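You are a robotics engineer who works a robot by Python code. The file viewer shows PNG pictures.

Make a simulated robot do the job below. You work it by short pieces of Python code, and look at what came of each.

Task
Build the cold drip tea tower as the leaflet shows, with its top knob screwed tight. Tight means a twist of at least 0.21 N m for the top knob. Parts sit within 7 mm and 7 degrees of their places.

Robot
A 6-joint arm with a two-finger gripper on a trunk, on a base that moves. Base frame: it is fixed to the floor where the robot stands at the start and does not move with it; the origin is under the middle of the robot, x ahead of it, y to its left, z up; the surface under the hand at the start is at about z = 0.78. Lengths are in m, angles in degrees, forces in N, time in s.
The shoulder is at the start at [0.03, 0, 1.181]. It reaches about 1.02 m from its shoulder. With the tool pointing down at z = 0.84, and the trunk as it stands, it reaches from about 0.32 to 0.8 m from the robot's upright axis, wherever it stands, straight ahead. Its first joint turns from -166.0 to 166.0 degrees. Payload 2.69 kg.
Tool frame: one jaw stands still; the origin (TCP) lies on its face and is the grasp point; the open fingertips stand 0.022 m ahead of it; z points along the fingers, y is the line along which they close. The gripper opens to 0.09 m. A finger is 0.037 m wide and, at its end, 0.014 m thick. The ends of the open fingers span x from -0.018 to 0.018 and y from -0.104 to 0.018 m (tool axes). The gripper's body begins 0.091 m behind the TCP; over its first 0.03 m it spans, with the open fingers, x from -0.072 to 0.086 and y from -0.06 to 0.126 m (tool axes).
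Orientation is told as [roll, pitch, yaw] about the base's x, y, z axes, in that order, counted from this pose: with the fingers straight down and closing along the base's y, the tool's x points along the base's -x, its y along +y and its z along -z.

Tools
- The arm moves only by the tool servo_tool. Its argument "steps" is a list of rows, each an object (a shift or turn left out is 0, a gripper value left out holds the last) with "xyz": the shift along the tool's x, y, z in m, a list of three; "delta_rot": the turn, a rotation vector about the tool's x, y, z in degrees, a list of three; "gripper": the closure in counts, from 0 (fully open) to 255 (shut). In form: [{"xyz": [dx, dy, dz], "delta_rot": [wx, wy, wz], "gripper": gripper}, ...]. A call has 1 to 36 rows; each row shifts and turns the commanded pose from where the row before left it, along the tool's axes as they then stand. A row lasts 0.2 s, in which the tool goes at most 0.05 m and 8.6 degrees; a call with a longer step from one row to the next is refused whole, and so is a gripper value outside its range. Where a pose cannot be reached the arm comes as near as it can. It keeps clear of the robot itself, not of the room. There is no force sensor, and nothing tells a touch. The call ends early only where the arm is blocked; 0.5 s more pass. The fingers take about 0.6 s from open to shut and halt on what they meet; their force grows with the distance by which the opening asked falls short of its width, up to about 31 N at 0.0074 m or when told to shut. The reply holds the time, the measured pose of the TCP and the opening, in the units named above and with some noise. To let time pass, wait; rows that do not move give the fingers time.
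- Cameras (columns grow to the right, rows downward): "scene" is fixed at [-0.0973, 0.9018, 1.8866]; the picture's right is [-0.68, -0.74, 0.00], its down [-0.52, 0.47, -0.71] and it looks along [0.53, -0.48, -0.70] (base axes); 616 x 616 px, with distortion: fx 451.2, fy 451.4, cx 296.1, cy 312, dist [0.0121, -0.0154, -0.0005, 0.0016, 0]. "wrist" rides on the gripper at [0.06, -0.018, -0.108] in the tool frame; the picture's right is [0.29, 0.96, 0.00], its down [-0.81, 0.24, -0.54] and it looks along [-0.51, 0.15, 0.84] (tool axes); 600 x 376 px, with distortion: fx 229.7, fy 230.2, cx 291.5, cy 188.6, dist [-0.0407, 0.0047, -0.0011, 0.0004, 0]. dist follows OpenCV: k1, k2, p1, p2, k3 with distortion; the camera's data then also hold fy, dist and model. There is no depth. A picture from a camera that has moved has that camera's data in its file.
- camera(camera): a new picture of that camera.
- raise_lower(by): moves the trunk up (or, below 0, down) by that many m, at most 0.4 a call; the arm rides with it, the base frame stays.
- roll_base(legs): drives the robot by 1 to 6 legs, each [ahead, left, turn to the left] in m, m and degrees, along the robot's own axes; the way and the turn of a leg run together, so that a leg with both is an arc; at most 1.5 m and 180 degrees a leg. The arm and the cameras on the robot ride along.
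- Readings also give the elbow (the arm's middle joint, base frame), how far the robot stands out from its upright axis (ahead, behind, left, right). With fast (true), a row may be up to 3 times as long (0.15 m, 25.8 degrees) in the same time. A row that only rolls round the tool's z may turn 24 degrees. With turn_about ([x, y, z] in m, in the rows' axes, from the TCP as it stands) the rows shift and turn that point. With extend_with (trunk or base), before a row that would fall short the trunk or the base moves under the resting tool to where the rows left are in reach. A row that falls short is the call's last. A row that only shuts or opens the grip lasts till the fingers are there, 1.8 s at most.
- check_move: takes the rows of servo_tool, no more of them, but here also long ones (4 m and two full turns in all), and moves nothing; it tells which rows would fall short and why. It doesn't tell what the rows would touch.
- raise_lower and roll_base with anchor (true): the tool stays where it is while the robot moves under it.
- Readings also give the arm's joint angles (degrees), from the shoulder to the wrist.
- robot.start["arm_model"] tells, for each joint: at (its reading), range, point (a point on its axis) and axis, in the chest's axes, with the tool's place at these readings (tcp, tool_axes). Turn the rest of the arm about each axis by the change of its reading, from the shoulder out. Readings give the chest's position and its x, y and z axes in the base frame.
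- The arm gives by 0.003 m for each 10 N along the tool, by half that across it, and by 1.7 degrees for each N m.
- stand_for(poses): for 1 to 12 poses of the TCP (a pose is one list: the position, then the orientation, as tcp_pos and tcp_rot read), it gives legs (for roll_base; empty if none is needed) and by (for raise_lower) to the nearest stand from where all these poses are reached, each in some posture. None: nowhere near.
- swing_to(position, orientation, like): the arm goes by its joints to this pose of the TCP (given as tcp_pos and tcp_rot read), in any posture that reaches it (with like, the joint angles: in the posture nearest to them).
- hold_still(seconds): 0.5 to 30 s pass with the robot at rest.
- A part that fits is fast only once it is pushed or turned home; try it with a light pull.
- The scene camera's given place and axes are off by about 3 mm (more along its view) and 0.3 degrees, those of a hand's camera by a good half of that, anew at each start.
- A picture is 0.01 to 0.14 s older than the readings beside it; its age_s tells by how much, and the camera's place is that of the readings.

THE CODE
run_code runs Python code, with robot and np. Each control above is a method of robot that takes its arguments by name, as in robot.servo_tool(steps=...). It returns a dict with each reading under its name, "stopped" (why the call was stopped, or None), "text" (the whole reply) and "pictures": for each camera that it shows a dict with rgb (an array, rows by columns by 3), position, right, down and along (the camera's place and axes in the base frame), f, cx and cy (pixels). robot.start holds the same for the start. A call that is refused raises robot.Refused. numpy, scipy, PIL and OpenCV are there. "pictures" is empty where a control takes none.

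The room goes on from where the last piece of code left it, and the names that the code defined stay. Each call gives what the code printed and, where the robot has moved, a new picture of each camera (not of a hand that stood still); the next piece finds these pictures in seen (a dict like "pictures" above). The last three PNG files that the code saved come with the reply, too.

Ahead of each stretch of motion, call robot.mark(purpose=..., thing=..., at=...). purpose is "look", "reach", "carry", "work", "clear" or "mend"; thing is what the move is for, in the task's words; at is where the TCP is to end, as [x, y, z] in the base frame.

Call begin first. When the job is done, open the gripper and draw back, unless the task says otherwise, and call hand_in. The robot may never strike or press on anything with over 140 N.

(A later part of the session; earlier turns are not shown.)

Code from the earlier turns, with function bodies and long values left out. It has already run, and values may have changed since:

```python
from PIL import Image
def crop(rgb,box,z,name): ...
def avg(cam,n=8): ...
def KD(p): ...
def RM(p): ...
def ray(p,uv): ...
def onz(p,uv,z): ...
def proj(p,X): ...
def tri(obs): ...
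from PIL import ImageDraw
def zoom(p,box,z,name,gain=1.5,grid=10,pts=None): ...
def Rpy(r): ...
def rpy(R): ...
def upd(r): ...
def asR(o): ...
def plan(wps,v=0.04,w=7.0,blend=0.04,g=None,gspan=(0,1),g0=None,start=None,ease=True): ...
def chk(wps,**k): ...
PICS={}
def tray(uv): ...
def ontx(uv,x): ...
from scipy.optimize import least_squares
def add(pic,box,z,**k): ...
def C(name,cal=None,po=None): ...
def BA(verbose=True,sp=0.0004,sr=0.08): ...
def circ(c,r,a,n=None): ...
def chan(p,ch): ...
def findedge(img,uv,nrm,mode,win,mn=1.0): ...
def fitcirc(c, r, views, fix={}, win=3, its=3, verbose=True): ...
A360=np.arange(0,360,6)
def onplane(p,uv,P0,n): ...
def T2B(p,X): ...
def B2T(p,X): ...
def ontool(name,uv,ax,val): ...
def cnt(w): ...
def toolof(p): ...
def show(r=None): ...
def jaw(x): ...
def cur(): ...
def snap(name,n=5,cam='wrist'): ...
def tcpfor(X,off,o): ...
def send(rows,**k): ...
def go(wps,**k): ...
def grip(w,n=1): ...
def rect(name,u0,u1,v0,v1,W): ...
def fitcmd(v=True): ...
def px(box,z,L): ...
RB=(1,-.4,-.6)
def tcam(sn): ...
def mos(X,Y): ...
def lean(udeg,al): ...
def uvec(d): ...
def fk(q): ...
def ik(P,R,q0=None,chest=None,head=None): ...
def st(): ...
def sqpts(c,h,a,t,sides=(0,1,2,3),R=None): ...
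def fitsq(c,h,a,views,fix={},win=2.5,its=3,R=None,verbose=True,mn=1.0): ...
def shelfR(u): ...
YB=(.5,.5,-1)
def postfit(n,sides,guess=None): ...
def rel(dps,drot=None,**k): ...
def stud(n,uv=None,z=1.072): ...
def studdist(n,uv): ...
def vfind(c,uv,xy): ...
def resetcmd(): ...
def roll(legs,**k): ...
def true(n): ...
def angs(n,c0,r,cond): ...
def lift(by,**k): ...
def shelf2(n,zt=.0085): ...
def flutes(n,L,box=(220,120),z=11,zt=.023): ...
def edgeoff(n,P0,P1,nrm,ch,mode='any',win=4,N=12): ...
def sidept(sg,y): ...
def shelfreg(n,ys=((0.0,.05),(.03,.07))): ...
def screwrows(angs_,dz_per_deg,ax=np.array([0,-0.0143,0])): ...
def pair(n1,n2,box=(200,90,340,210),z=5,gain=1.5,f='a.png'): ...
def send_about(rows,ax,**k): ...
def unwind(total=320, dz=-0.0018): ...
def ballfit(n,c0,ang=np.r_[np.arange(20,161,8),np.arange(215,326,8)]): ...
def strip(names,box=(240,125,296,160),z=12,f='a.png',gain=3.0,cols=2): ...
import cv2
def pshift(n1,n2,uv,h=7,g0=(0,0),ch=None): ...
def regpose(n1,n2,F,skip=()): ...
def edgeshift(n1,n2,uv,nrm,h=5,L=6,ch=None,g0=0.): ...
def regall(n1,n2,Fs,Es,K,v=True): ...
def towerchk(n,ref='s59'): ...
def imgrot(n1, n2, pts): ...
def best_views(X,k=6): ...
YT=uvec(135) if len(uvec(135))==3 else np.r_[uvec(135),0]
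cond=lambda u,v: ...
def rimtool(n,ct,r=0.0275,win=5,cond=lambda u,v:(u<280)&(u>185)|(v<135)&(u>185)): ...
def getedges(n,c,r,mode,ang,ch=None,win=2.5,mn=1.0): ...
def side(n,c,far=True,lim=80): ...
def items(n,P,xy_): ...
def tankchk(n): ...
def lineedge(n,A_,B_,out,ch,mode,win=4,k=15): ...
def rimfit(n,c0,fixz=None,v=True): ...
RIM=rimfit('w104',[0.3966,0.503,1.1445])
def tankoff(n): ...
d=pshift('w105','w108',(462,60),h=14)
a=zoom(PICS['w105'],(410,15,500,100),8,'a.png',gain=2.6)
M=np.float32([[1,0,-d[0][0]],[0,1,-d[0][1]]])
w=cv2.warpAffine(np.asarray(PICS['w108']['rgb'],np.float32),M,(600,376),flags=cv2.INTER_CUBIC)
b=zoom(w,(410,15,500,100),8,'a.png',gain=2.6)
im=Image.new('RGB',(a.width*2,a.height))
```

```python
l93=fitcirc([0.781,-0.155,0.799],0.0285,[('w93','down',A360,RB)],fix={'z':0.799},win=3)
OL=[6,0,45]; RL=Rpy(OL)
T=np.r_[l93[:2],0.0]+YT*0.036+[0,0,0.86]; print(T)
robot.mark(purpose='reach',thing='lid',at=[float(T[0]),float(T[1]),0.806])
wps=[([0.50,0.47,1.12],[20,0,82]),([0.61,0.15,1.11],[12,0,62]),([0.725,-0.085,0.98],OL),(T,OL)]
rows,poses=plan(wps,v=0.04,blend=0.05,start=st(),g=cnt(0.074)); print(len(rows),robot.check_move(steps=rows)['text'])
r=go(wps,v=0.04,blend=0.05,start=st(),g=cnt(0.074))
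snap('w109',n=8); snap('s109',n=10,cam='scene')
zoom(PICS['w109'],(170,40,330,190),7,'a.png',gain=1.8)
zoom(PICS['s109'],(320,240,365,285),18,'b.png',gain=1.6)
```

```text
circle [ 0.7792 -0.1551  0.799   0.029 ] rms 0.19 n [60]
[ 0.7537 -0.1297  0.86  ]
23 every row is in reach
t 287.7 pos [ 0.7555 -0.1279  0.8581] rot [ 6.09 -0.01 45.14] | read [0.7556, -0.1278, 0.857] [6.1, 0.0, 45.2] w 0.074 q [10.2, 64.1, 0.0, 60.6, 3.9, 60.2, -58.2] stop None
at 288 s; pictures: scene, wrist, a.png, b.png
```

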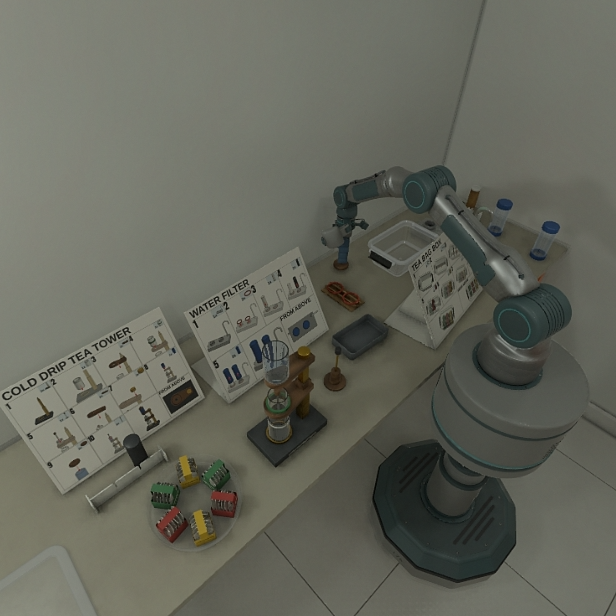

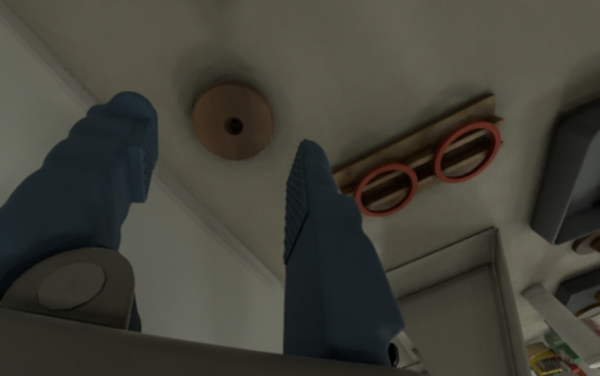

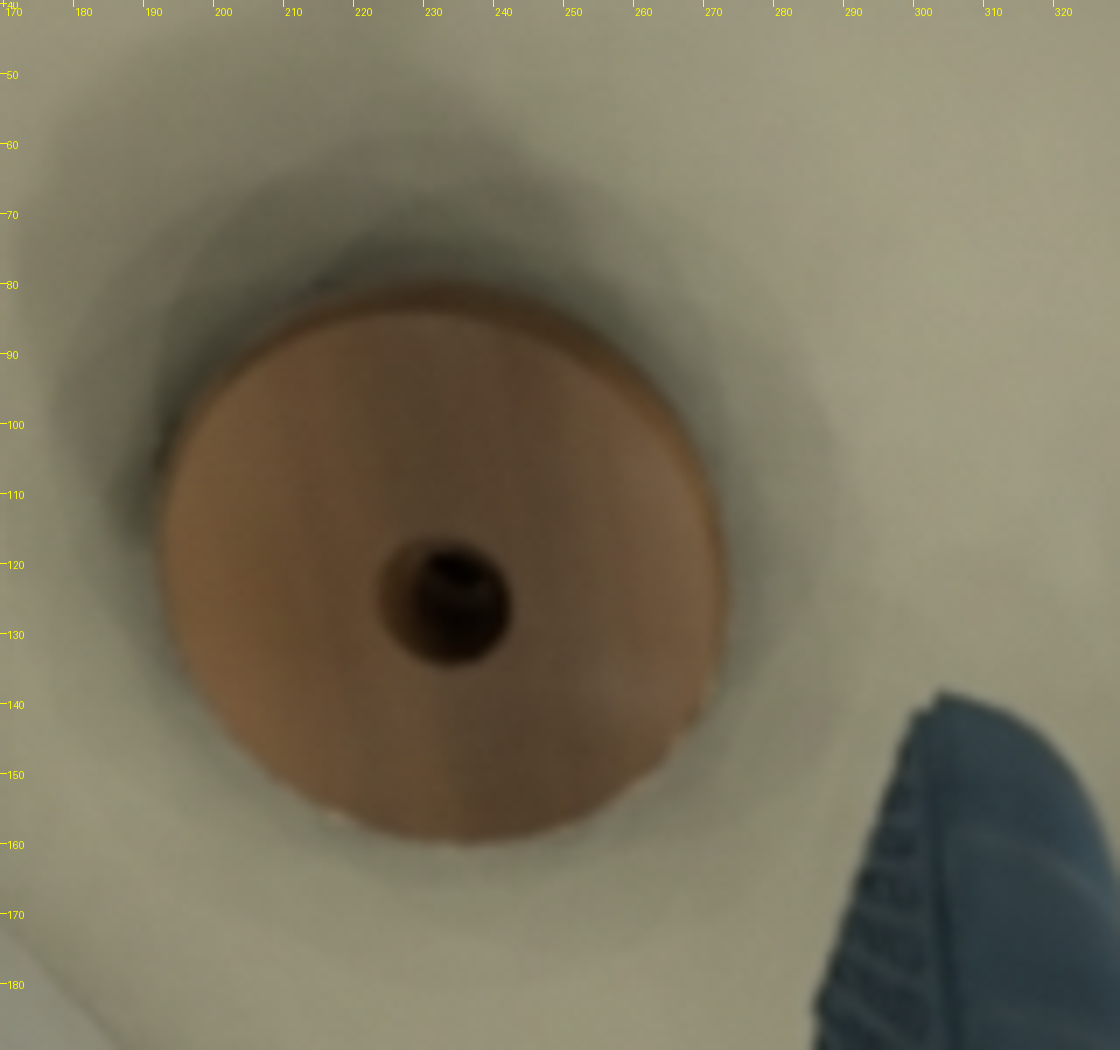

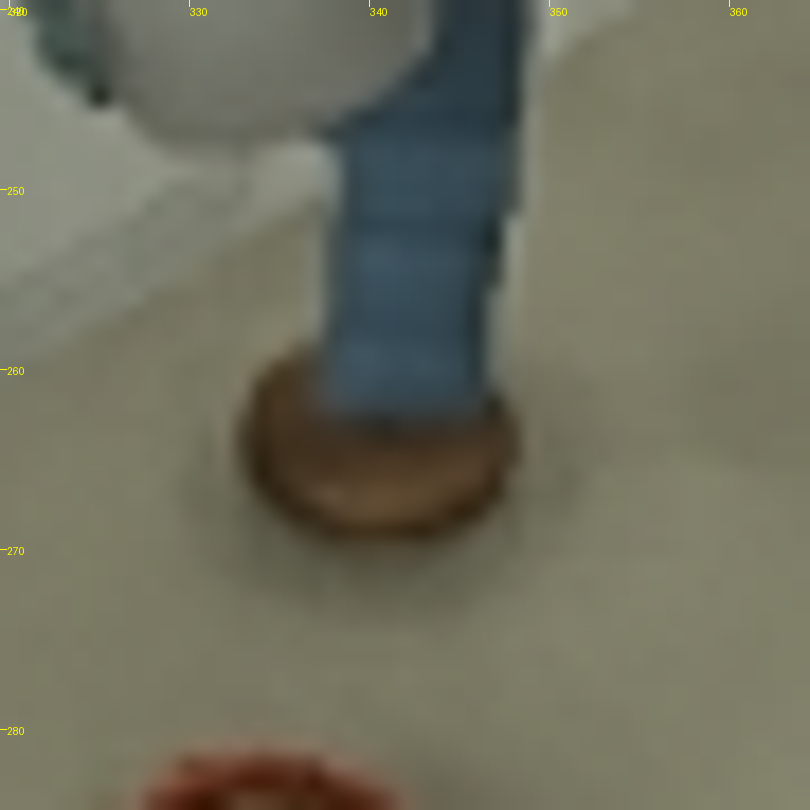

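```python
c0=np.array([0.7795,-0.155,0.799])
lt=fitcirc(c0,0.029,[('w109','down',side('w109',c0,True,85),RB),('w93','down',side('w93',c0,True,90),RB),('w109','down',side('w109',c0,False,30),None)],win=2.5)
lh=fitcirc(c0,0.0068,[('w109','up',A360,None),('w93','up',A360,None),('s93','up',A360,None)],win=2.5)
lh2=fitcirc(c0,0.0068,[('w109','up',A360,None)],fix={'z':0.799},win=2.5)
lt2=fitcirc(c0,0.029,[('w109','down',side('w109',c0,True,85),RB),('w109','down',side('w109',c0,False,30),None)],fix={'z':0.799},win=2.5)
lb=fitcirc(lt2[:3]-[0,0,0.007],lt2[3],[('w109','down',side('w109',c0,False,70),RB)],fix={'x':lt2[0],'y':lt2[1],'r':lt2[3]},win=3)
zoom(PICS['w109'],(180,65,290,175),9,'a.png',gain=2.2,pts=np.r_[proj(C('w109'),circ(lt2[:3],lt2[3],A360)),proj(C('w109'),circ(lb[:3],lb[3],side('w109',c0,False))),proj(C('w109'),circ(lh2[:3],lh2[3],A360))])
ims=[]
cand=[]
for n,p in PICS.items():
    if p['cam']!='wrist': continue
    try: c=C(n)
    except: continue
    d=c0-c['position']; z=d@c['along']
    if z<0.05: continue
    uv=proj(c,c0).ravel(); el=np.degrees(np.arctan2(-d[2],np.hypot(d[0],d[1])))
    if 10<uv[0]<590 and 10<uv[1]<340 and np.degrees(np.arccos(z/np.linalg.norm(d)))<60:
        rgb=np.asarray(p['rgb'],float)[int(uv[1])-2:int(uv[1])+3,int(uv[0])-5:int(uv[0])+6].mean((0,1))
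        if rgb[0]>rgb[2]*1.35: cand.append((el,np.linalg.norm(d),n,uv))
cand.sort(key=lambda t:t[0]); print([(round(a),round(b,2),n) for a,b,n,uv in cand])
for el,d,n,uv in cand[:12]:
    u,v=uv.astype(int); a=zoom(PICS[n],(u-22,v-22,u+22,v+22),7,'b.png',gain=1.8,grid=0); ImageDraw.Draw(a).text((3,3),n,fill='red'); ims.append(a)
W,H=ims[0].size; im=Image.new('RGB',(W*4,H*3))
for i,a in enumerate(ims): im.paste(a,(W*(i%4),H*(i//4)))
im.save('b.png')
```

```text
circle [ 0.7794 -0.156   0.8035  0.0279] rms 0.22 n [35, 37, 0]
circle [ 0.7813 -0.1548  0.7997  0.0066] rms 0.35 n [56, 60, 60]
circle [ 0.7815 -0.1547  0.799   0.0067] rms 0.12 n [55]
circle [ 0.7809 -0.155   0.799   0.0286] rms 0.17 n [35, 0]
circle [ 0.7809 -0.155   0.7897  0.0286] rms 0.36 n [29]
[(28, np.float64(0.85), 'w83'), (28, np.float64(0.85), 'w82'), (28, np.float64(0.83), 'w67'), (28, np.float64(0.83), 'w71'), (28, np.float64(0.83), 'w74'), (28, np.float64(0.83), 'w63'), (29, np.float64(0.84), 'w85'), (32, np.float64(0.4), 'w56'), (33, np.float64(0.83), 'w57'), (46, np.float64(0.31), 'w35'), (49, np.float64(0.32), 'w37'), (52, np.float64(0.66), 'w99'), (59, np.float64(0.54), 'w1'), (70, np.float64(0.18), 'w109'), (72, np.float64(0.46), 'w93')]
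at 288 s; pictures: a.png, b.png
```

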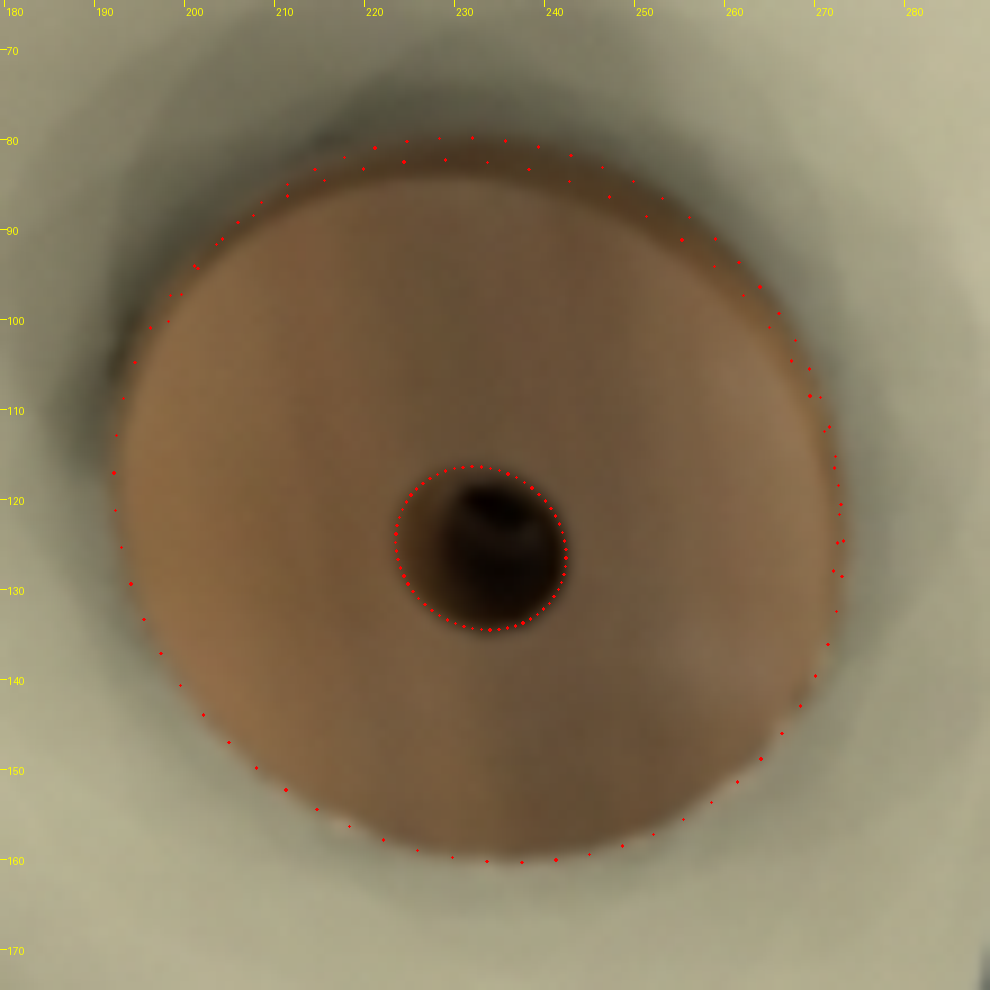

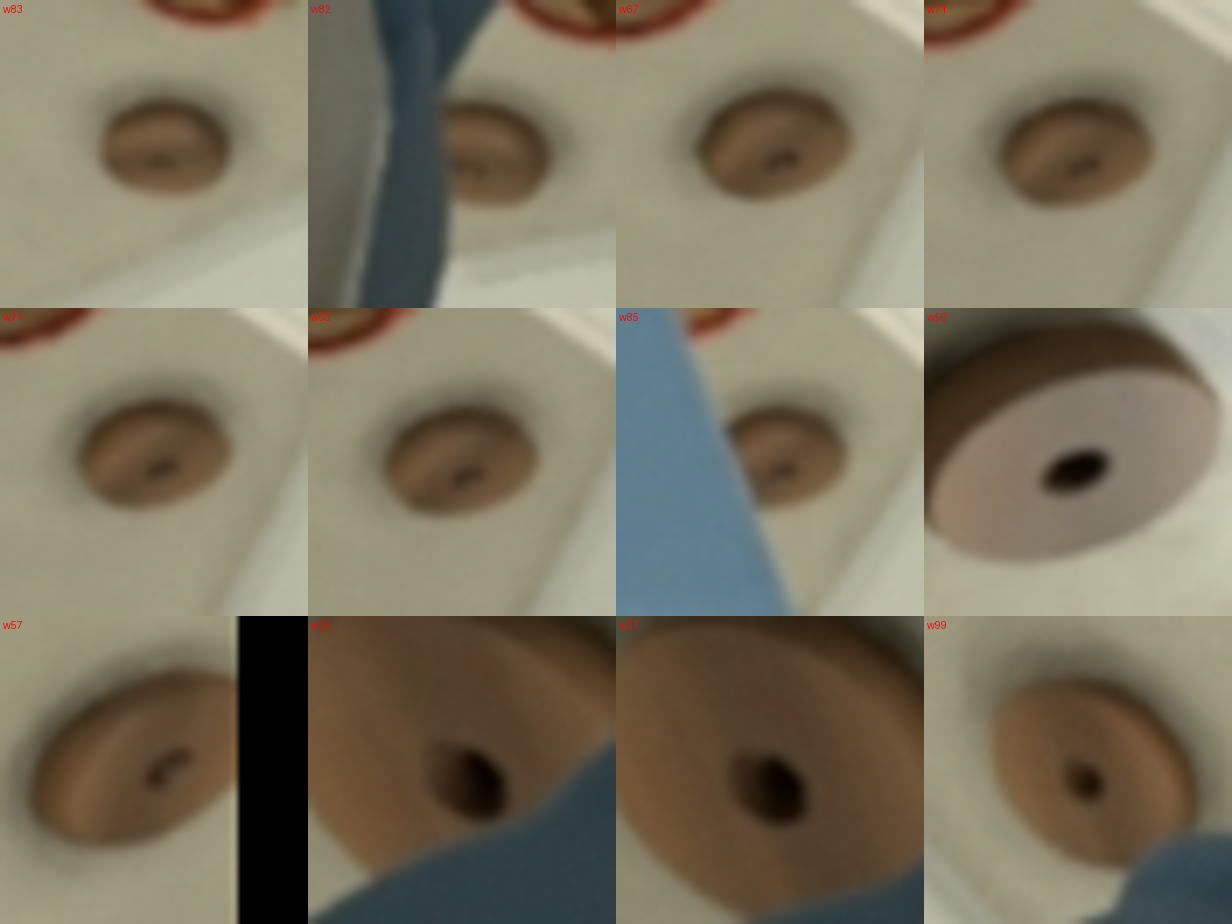

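```python
c=fitcirc([0.7813,-0.1548,0.7997],0.0285,[('w56','any',A360,(0,0,1))],fix={'z':0.7997},win=2.5)
uv=proj(C('w56'),c[:3]).ravel().astype(int)
pts=np.r_[proj(C('w56'),circ(c[:3],c[3],A360)),proj(C('w56'),circ(c[:3]-[0,0,0.010],c[3],side('w56',c,False))),proj(C('w56'),circ([c[0],c[1],0.781],0.025,side('w56',c,False)))]
zoom(PICS['w56'],(uv[0]-32,uv[1]-30,uv[0]+32,uv[1]+25),16,'a.png',gain=2.5,pts=pts)
LC=np.array([0.7815,-0.1547,0.7997]); LC=onz(C('w109'),proj(C('w109'),lh2[:3]).ravel(),0.7997).ravel(); print(LC,B2T(C('w109'),LC))
# moving jaw outline now
for uv in [(130,91),(145,94),(153,103),(158,120),(158,155),(146,200)]: print(uv,ontool('w109',uv,0,0.018).round(4),ontool('w109',uv,0,-0.018).round(4))
zoom(PICS['w109'],(80,70,200,220),6,'b.png',gain=2.5)
```

```text
circle [ 0.7808 -0.1579  0.7997  0.0279] rms 0.32 n [57]
[ 0.7813 -0.1549  0.7997] [ 0.0008 -0.0435  0.0551]
(130, 91) [ 0.018  -0.0927  0.0179] [-0.018  -0.1542  0.1209]
(145, 94) [ 0.018  -0.0859  0.0197] [-0.018  -0.1418  0.1241]
(153, 103) [ 0.018  -0.0769  0.0099] [-0.018  -0.1254  0.1063]
(158, 120) [ 0.018  -0.0656 -0.0086] [-0.018  -0.1048  0.0726]
(158, 155) [ 0.018  -0.0521 -0.0368] [-0.018  -0.0803  0.0214]
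(146, 200) [ 0.018  -0.0443 -0.0599] [-0.018  -0.0661 -0.0206]
at 288 s; pictures: a.png, b.png
```

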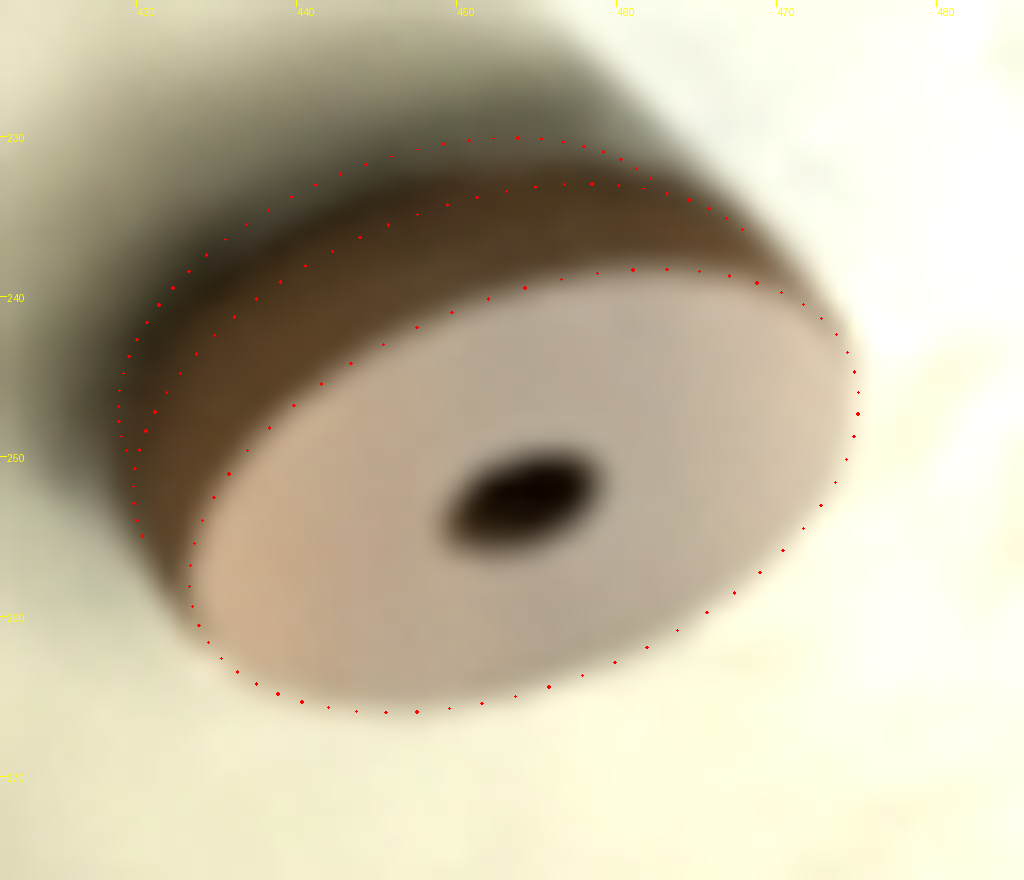

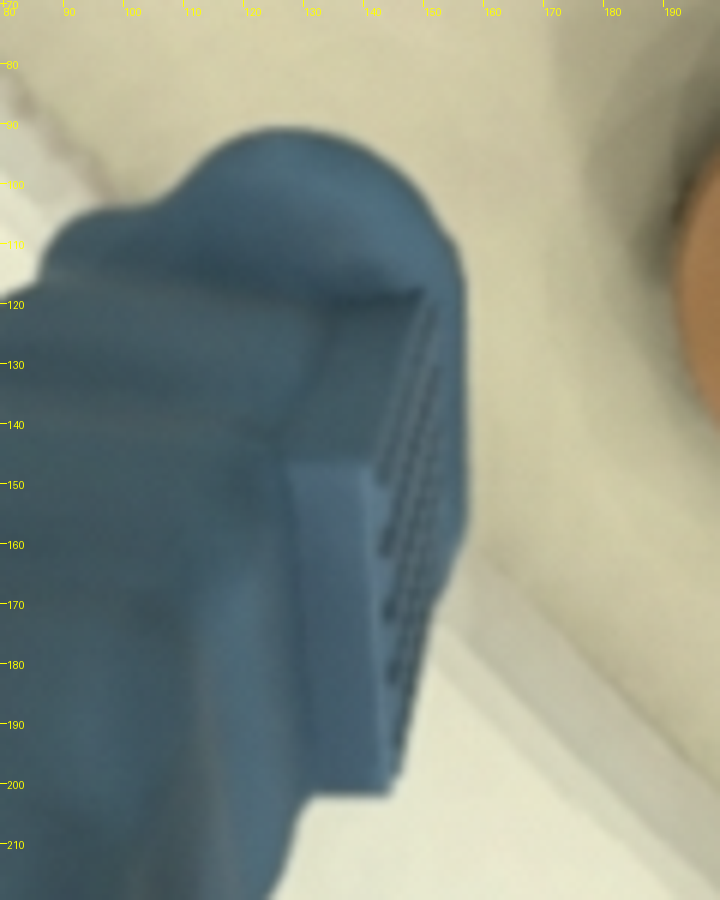

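```python
zoom(PICS['w109'],(0,0,300,300),4,'a.png',gain=2.0,grid=20,pts=np.concatenate([proj(C('w109'),np.linspace([x,-0.35,0.781],[x,0.05,0.781],40)) for x in (0.83,0.85)]))
```

```text
at 288 s; pictures: a.png
```

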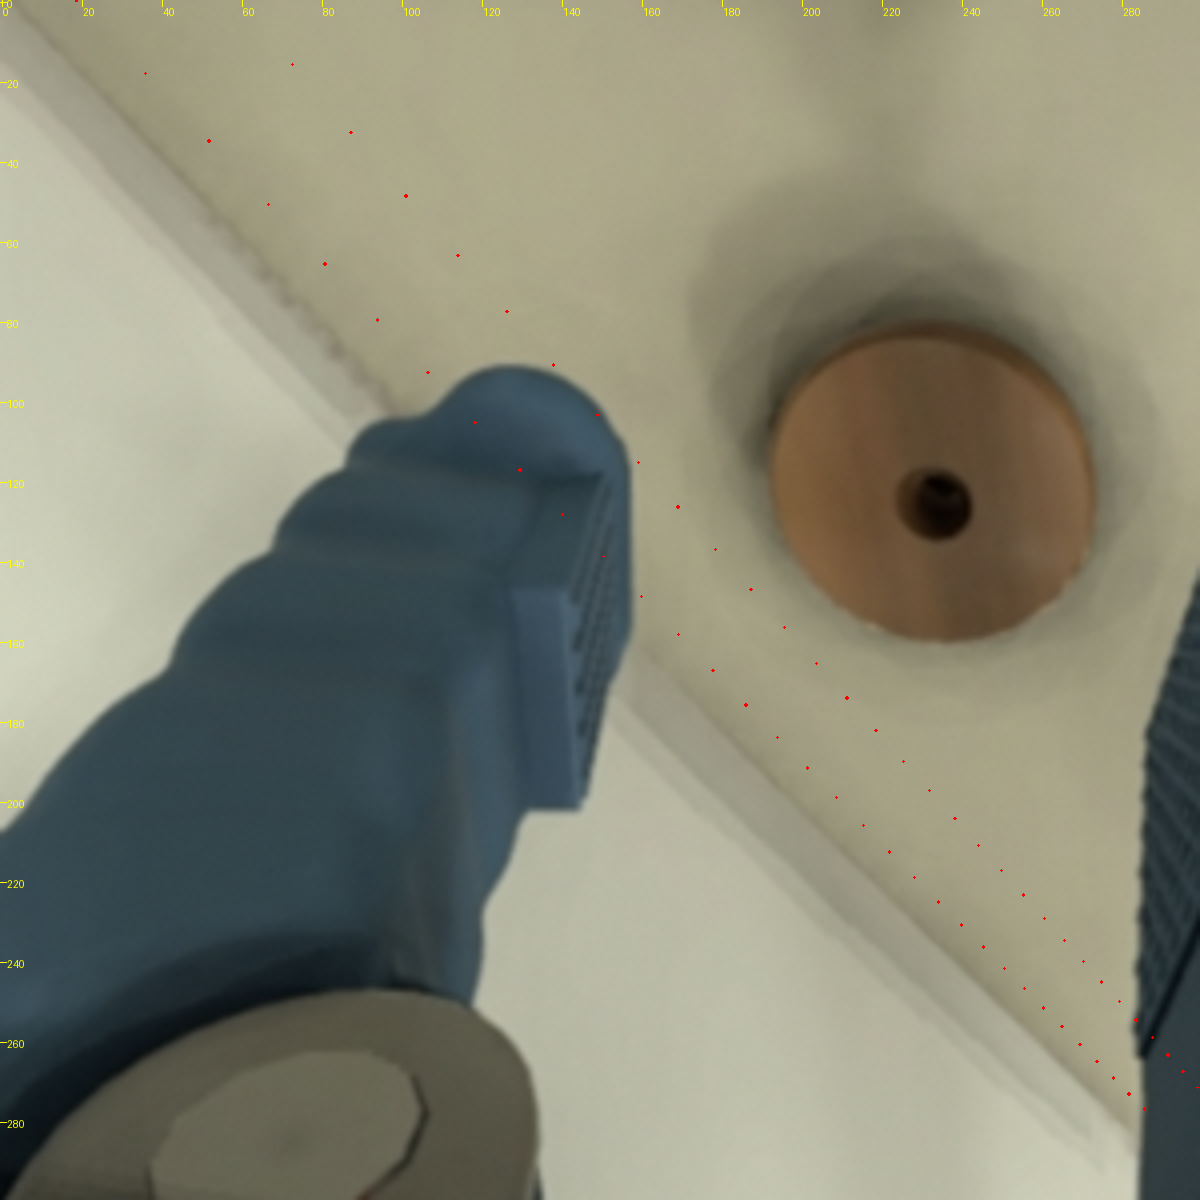

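```python
Tg=np.r_[LC[:2],0.8115]+YT*0.0295
d=Tg-C('w109')['tp']; print(d,fitcmd(1)[0]-cur()[0])
r=rel([[d[0]*.8,d[1]*.8,d[2]*.45],d],v=0.014,blend=0.01,g=cnt(0.069))
snap('w110',n=8)
lh=fitcirc(LC,0.0067,[('w110','up',A360,None)],fix={'z':0.7997},win=6)
lt=fitcirc(LC,0.028,[('w110','down',side('w110',LC,True,60),RB),('w110','down',side('w110',LC,False,25),None)],fix={'z':0.7997},win=4)
print(B2T(C('w110'),lh[:3]),B2T(C('w110'),lt[:3]))
zoom(PICS['w110'],(130,70,340,230),6,'a.png',gain=2.2,pts=proj(C('w110'),circ(lh[:3],0.028,A360)))
print(fitcmd(2)[0])
```

```text
[ 0.7  0.3 -1.2] [0.01 0.04 0.07]
[ 0.0051 -0.0061 -0.0476] [-0.0007 -0.0003  0.0012]
t 289.3 pos [ 0.7588 -0.1332  0.8111] rot [ 6.18  0.03 45.07] | read [0.7591, -0.1333, 0.8099] [6.2, 0.1, 45.0] w 0.0687 q [10.6, 69.4, 0.0, 57.4, 3.9, 58.3, -58.7] stop None
circle [ 0.7812 -0.1544  0.7997  0.0067] rms 0.39 n [60]
circle [ 0.7811 -0.1545  0.7997  0.0278] rms 0.32 n [25, 6]
[-0.0008 -0.0323  0.0092] [-0.0006 -0.0323  0.0092]
[ 1.   0.2 -0.8] [-0.01  0.01  0.08]
[-0.8  1.  -0.1] [0.03 0.11 0.01]
[ 0.7596 -0.1341  0.8112]
at 289 s; pictures: scene, wrist, a.png
```

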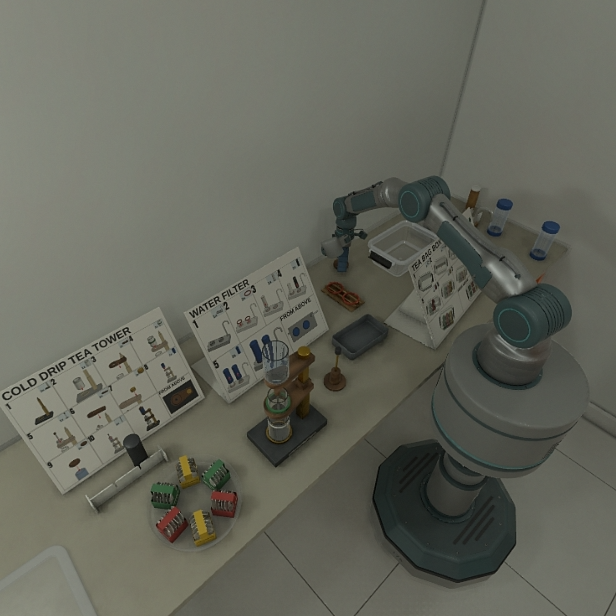

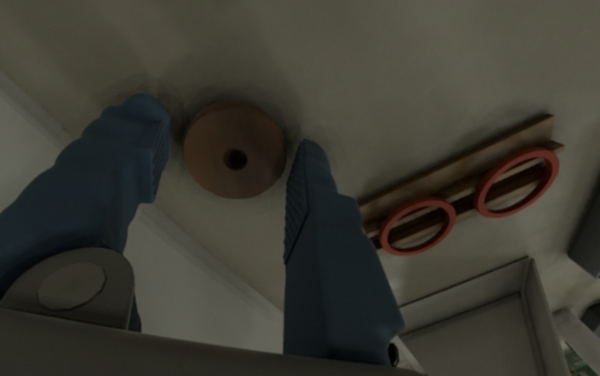

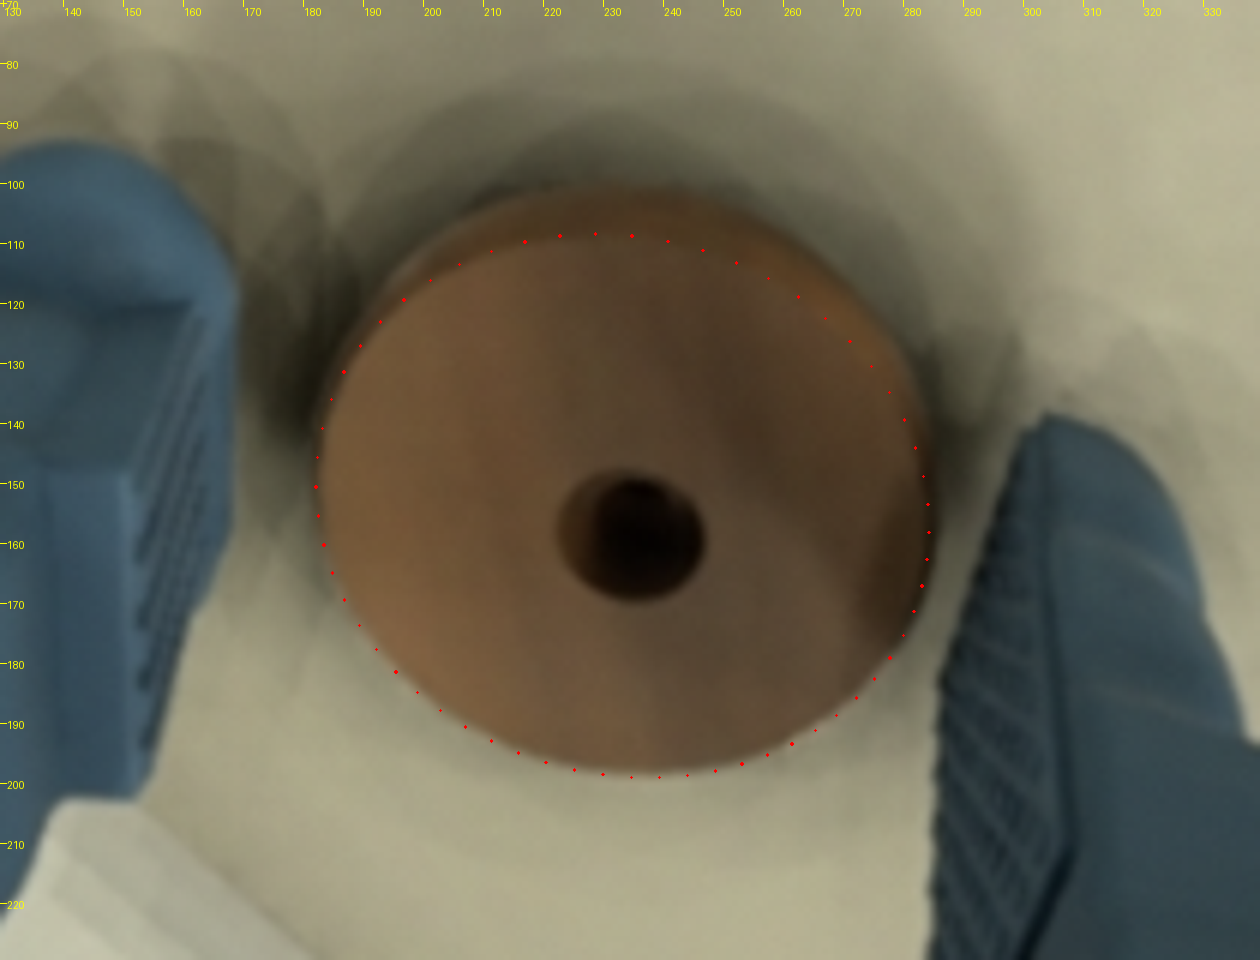

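```python
R0=cur()[1]; d=R0.T@(-YT*0.004)
r=send([{'xyz':[float(x) for x in d]},{'xyz':[0,0,0]},{'gripper':255}]); show()
snap('w111',n=8)
def lidfit(n,c0,v=True):
    lh=fitcirc(c0,0.0067,[(n,'up',A360,None)],fix={'z':c0[2]},win=6,verbose=False)
    lt=fitcirc(lh[:3],0.0278,[(n,'down',side(n,lh,True,50),RB),(n,'down',side(n,lh,False,25),None)],fix={'z':c0[2]},win=3,verbose=False)
    print(n,'hole',B2T(C(n),lh[:3]),lh[3].round(4),'rim',B2T(C(n),lt[:3]),lt[3].round(4)); return lh
lh=lidfit('w111',LC); LO=B2T(C('w111'),lh[:3])
robot.mark(purpose='carry',thing='lid',at=[0.374,0.522,1.168])
if 0.05<r['grip_width']<0.066:
    r=rel([[0,0,0.03]],v=0.012)
    snap('w112',n=8); lidfit('w112',T2B(C('w112'),LO))
    pair('w111','w112',(150,80,330,220),3.9,gain=2.2)
```

```text
t 291.0 pos [ 0.7609 -0.1369  0.8123] rot [ 6.23  0.05 45.1 ] | read [0.7609, -0.137, 0.8114] [6.2, 0.1, 45.1] w 0.0572 q [10.8, 69.8, 0.0, 56.4, 3.9, 58.9, -58.9] stop None
w111 hole [-0.0017 -0.0277  0.0106] 0.0067 rim [-0.0014 -0.0279  0.0106] 0.028
t 292.4 pos [ 0.7623 -0.1364  0.8415] rot [ 6.18  0.03 45.11] | read [0.7629, -0.1362, 0.8418] [6.2, 0.1, 45.1] w 0.0572 q [10.8, 67.0, 0.0, 57.3, 3.8, 60.7, -58.7] stop None
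w112 hole [-0.0018 -0.0277  0.0106] 0.0066 rim [-0.0014 -0.028   0.0106] 0.0279
at 292 s; pictures: scene, wrist, a.png
```

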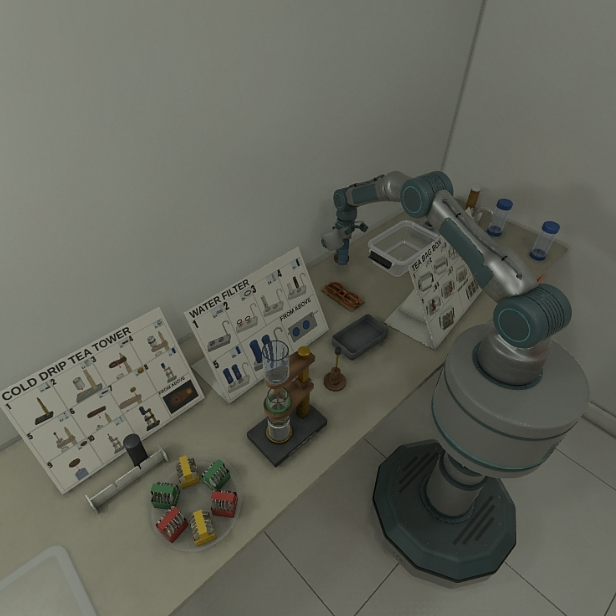

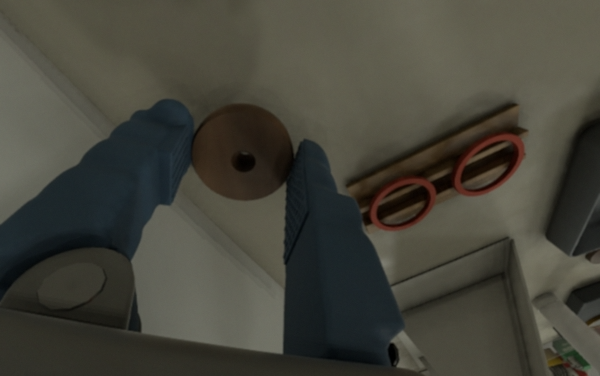

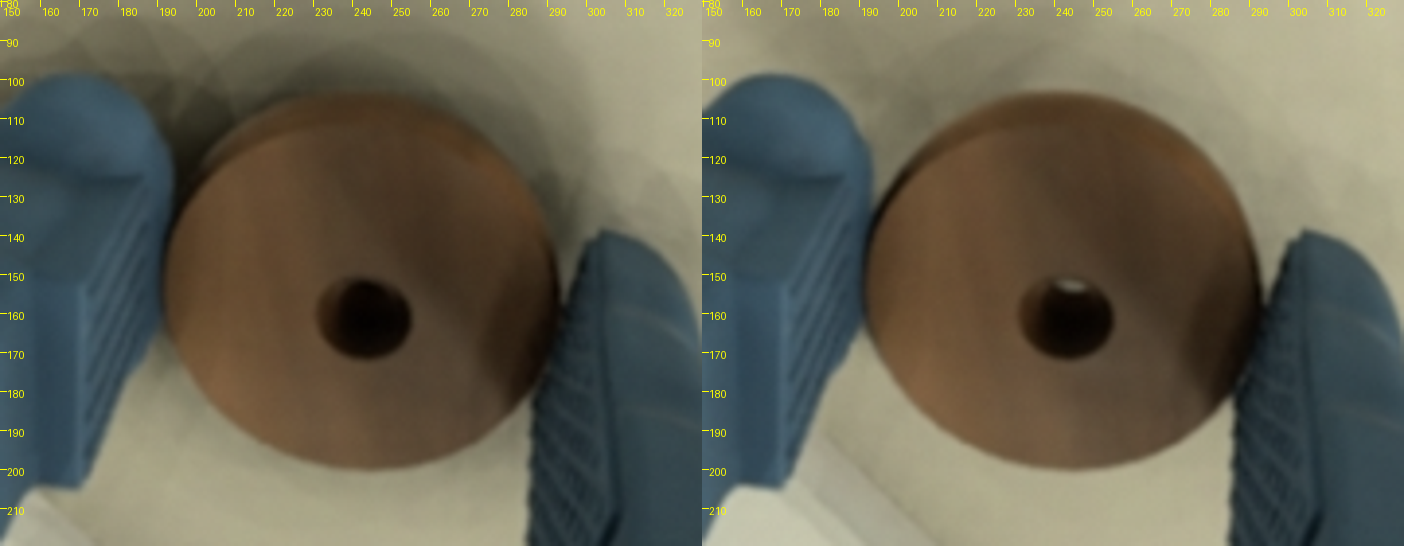

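```python
LO=np.array([-0.0013,-0.0278,0.0102])
Rg=PICS['w111']['best'][1]; LN=Rg.T@np.array([0,0,1.])   # lid normal in tool
RIM2=np.array([0.3936,0.5028,1.1437])
Th=RIM2+[0,0,0.0187+0.012]-RL@LO; print(Th)
wps=[([0.725,-0.085,1.0],OL),([0.60,0.15,1.19],OL),([0.43,0.46,1.215],OL),(Th+[0.002,-0.002,0.012],OL),(Th,OL)]
rows,poses=plan(wps,v=0.036,blend=0.04,start=st()); print(len(rows),robot.check_move(steps=rows)['text'],[p.round(3) for p,R in poses[-6:]])
r=go(wps,v=0.036,blend=0.04,start=st())
snap('w113',n=8); snap('s113',n=10,cam='scene'); lidfit('w113',T2B(C('w113'),LO))
zoom(PICS['w113'],(150,0,340,215),5,'a.png',gain=1.6,pts=proj(C('w113'),circ(RIM2,0.0274,A360)))
zoom(PICS['s113'],(240,300,320,400),9,'b.png',gain=1.6)
print(fitcmd(2)[0])
```

```text
[0.3739 0.5207 1.1875]
28 every row is in reach [array([0.458, 0.409, 1.211]), array([0.44 , 0.44 , 1.213]), array([0.42 , 0.469, 1.211]), array([0.398, 0.495, 1.205]), array([0.38 , 0.514, 1.198]), array([0.374, 0.521, 1.187])]
t 299.2 pos [0.374  0.5205 1.1876] rot [ 5.94  0.03 45.02] | read [0.3742, 0.5206, 1.1874] [5.9, 0.1, 45.0] w 0.0572 q [-58.7, 28.3, 0.0, 75.4, 6.0, 74.9, 11.4] stop None
w113 hole [-0.0013 -0.0278  0.0102] 0.0068 rim [-0.0012 -0.0279  0.0102] 0.0279
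[0.2 0.6 0.1] [0.05 0.09 0.05]
[0.3 0.4 0.2] [-0.06 -0.03  0.02]
[0.3738 0.5201 1.1874]
at 299 s; pictures: scene, wrist, a.png, b.png
```

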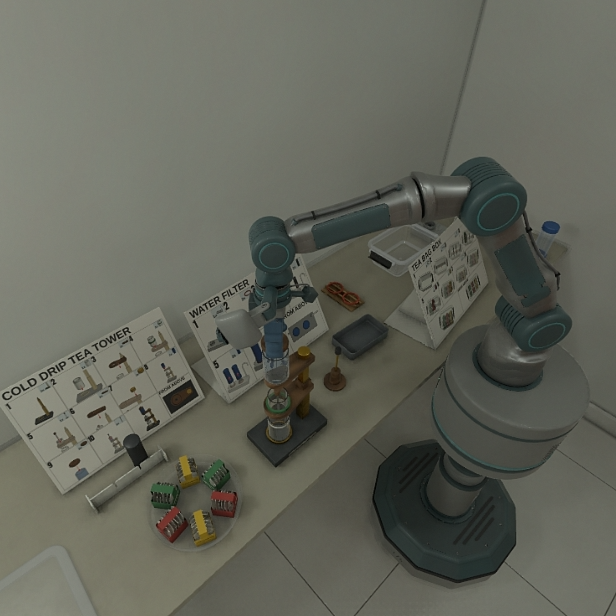

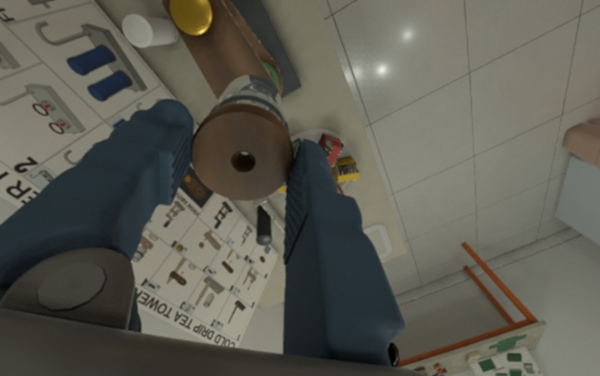

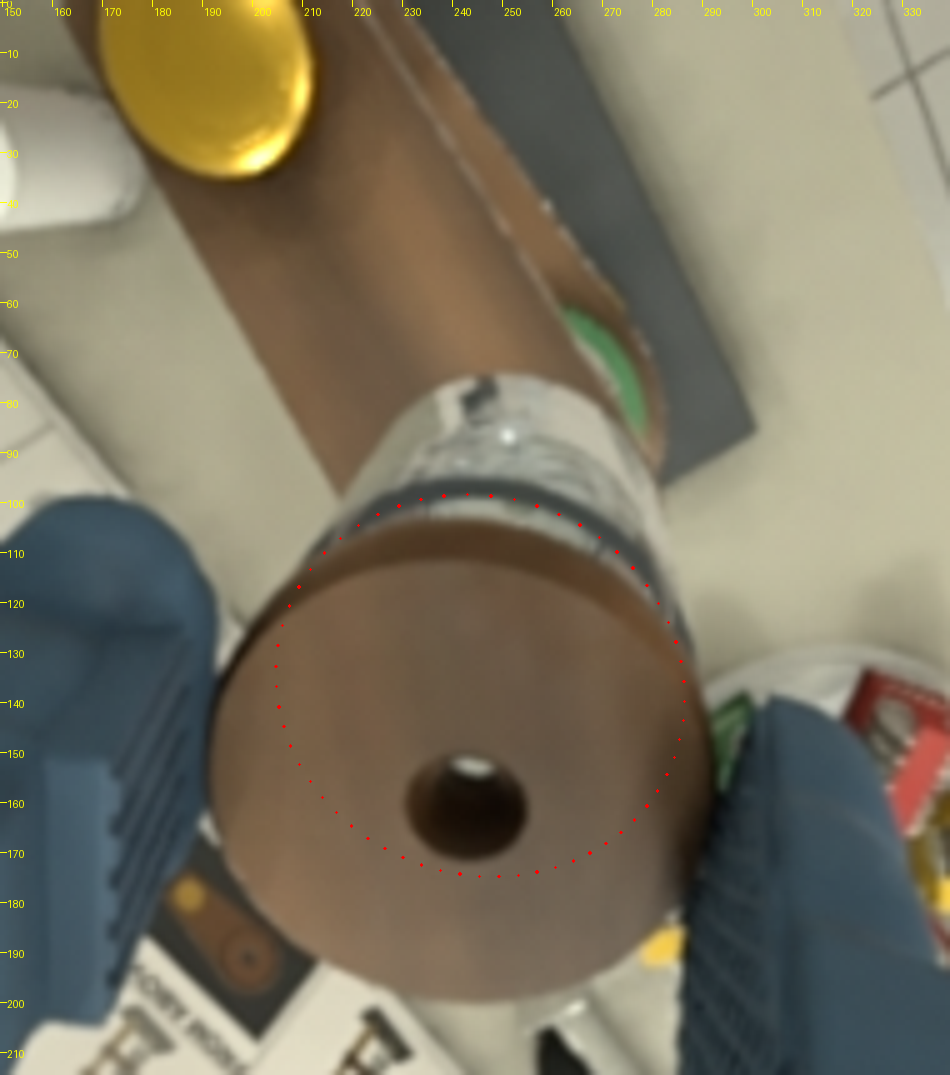

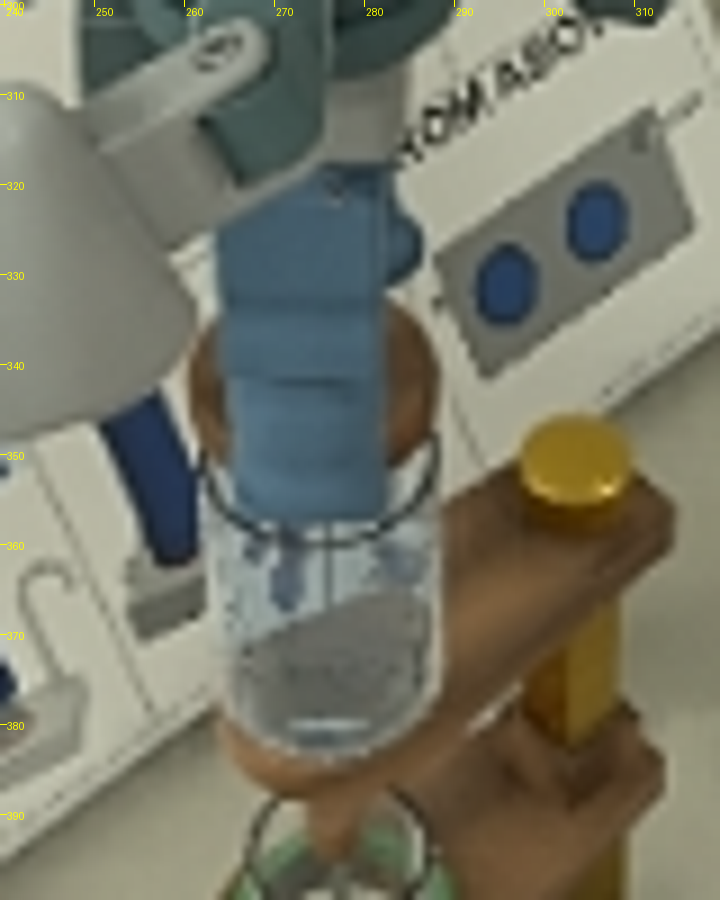

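```python
n='w113'
x=RIM2.copy()
for it in range(3):
    OB=[]
    for r_,mode,lim in ((0.0287,'up',(215,283)),(0.0261,'down',(230,272))):
        a=np.array(angs(n,x,r_,lambda u,v:lim[0]<u<lim[1] and v<128)); OB.append((r_,)+getedges(n,x,r_,mode,a,win=2.5 if it==0 else 1.5))
    f=lambda y:np.concatenate([np.sum((proj(C(n),circ(np.r_[y[:2],1.1437],r_,a))-e)*nn,1) for r_,a,e,nn in OB])
    S=least_squares(f,x[:2],x_scale=1e-3,loss='soft_l1',f_scale=.3); x=np.r_[S.x,1.1437]
print('rim',x,np.sqrt(np.mean(S.fun**2)),len(S.fun))
c0=np.array([.3915,.4186,1.0745]); fitcirc(c0,0.015,[(n,'down',angs(n,c0,0.015,lambda u,v:v>3),YB)],fix={'z':1.0745},win=4)
Lb=T2B(C(n),LO-LN*0.0187); print('plug',Lb,'lid top',T2B(C(n),LO),'offset',x-Lb)
RIM113=x
zoom(PICS[n],(195,80,300,150),12,'a.png',gain=1.8,pts=np.r_[proj(C(n),circ(x,0.0287,A360)),proj(C(n),circ(x,0.0261,A360))])
```

```text
rim [0.3926 0.5024 1.1437] 0.2141944593460593 51
circle [0.3909 0.418  1.0745 0.0152] rms 0.09 n [74]
plug [0.3937 0.5025 1.1561] lid top [0.3936 0.5025 1.1748] offset [-0.0011 -0.0001 -0.0124]
at 299 s; pictures: a.png
```

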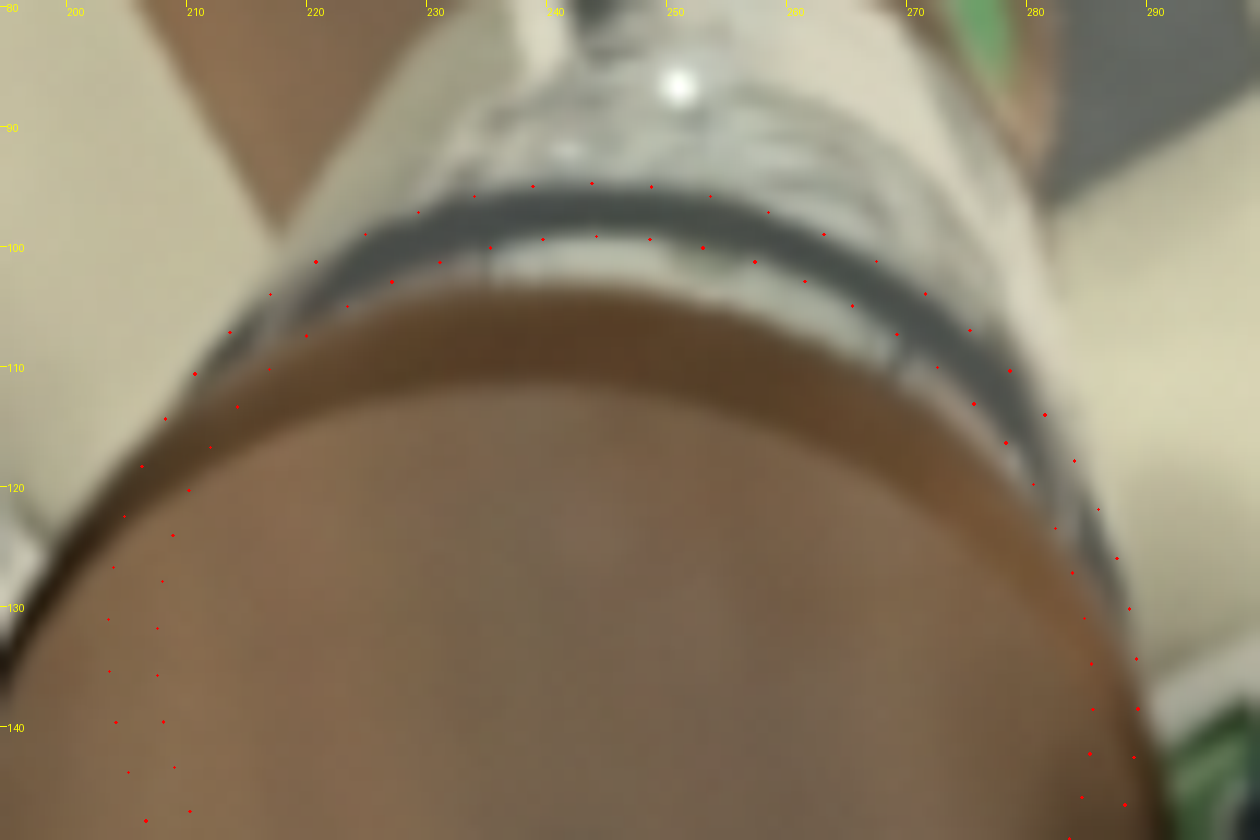

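```python
r=rel([[-0.001,0,-0.006],[-0.001,0,-0.0195]],v=0.005,blend=0.003)
snap('w114',n=8); snap('s114',n=10,cam='scene'); lidfit('w114',T2B(C('w114'),LO)); print('lid top',T2B(C('w114'),LO)); print(fitcmd(3)[0])
pair('w113','w114',(170,60,320,215),4.5,gain=1.7)
pair('s113','s114',(250,320,320,400),9,gain=1.6,f='b.png')
```

```text
t 300.9 pos [0.3736 0.5209 1.1686] rot [ 5.81 -0.1  45.08] | read [0.3735, 0.5203, 1.1681] [5.8, -0.1, 45.1] w 0.0572 q [-58.9, 28.8, 0.0, 77.6, 6.0, 72.3, 11.3] stop None
w114 hole [-0.0014 -0.0278  0.0102] 0.0067 rim [-0.0012 -0.0278  0.0102] 0.0279
lid top [0.3936 0.5036 1.156 ]
[0.1 0.5 0. ] [0.05 0.1  0.06]
[0.2 0.3 0.2] [-0.06 -0.02  0.02]
[0.8 0.7 0.6] [-0.05 -0.2   0.08]
[0.3728 0.5202 1.1679]
at 301 s; pictures: scene, wrist, a.png, b.png
```

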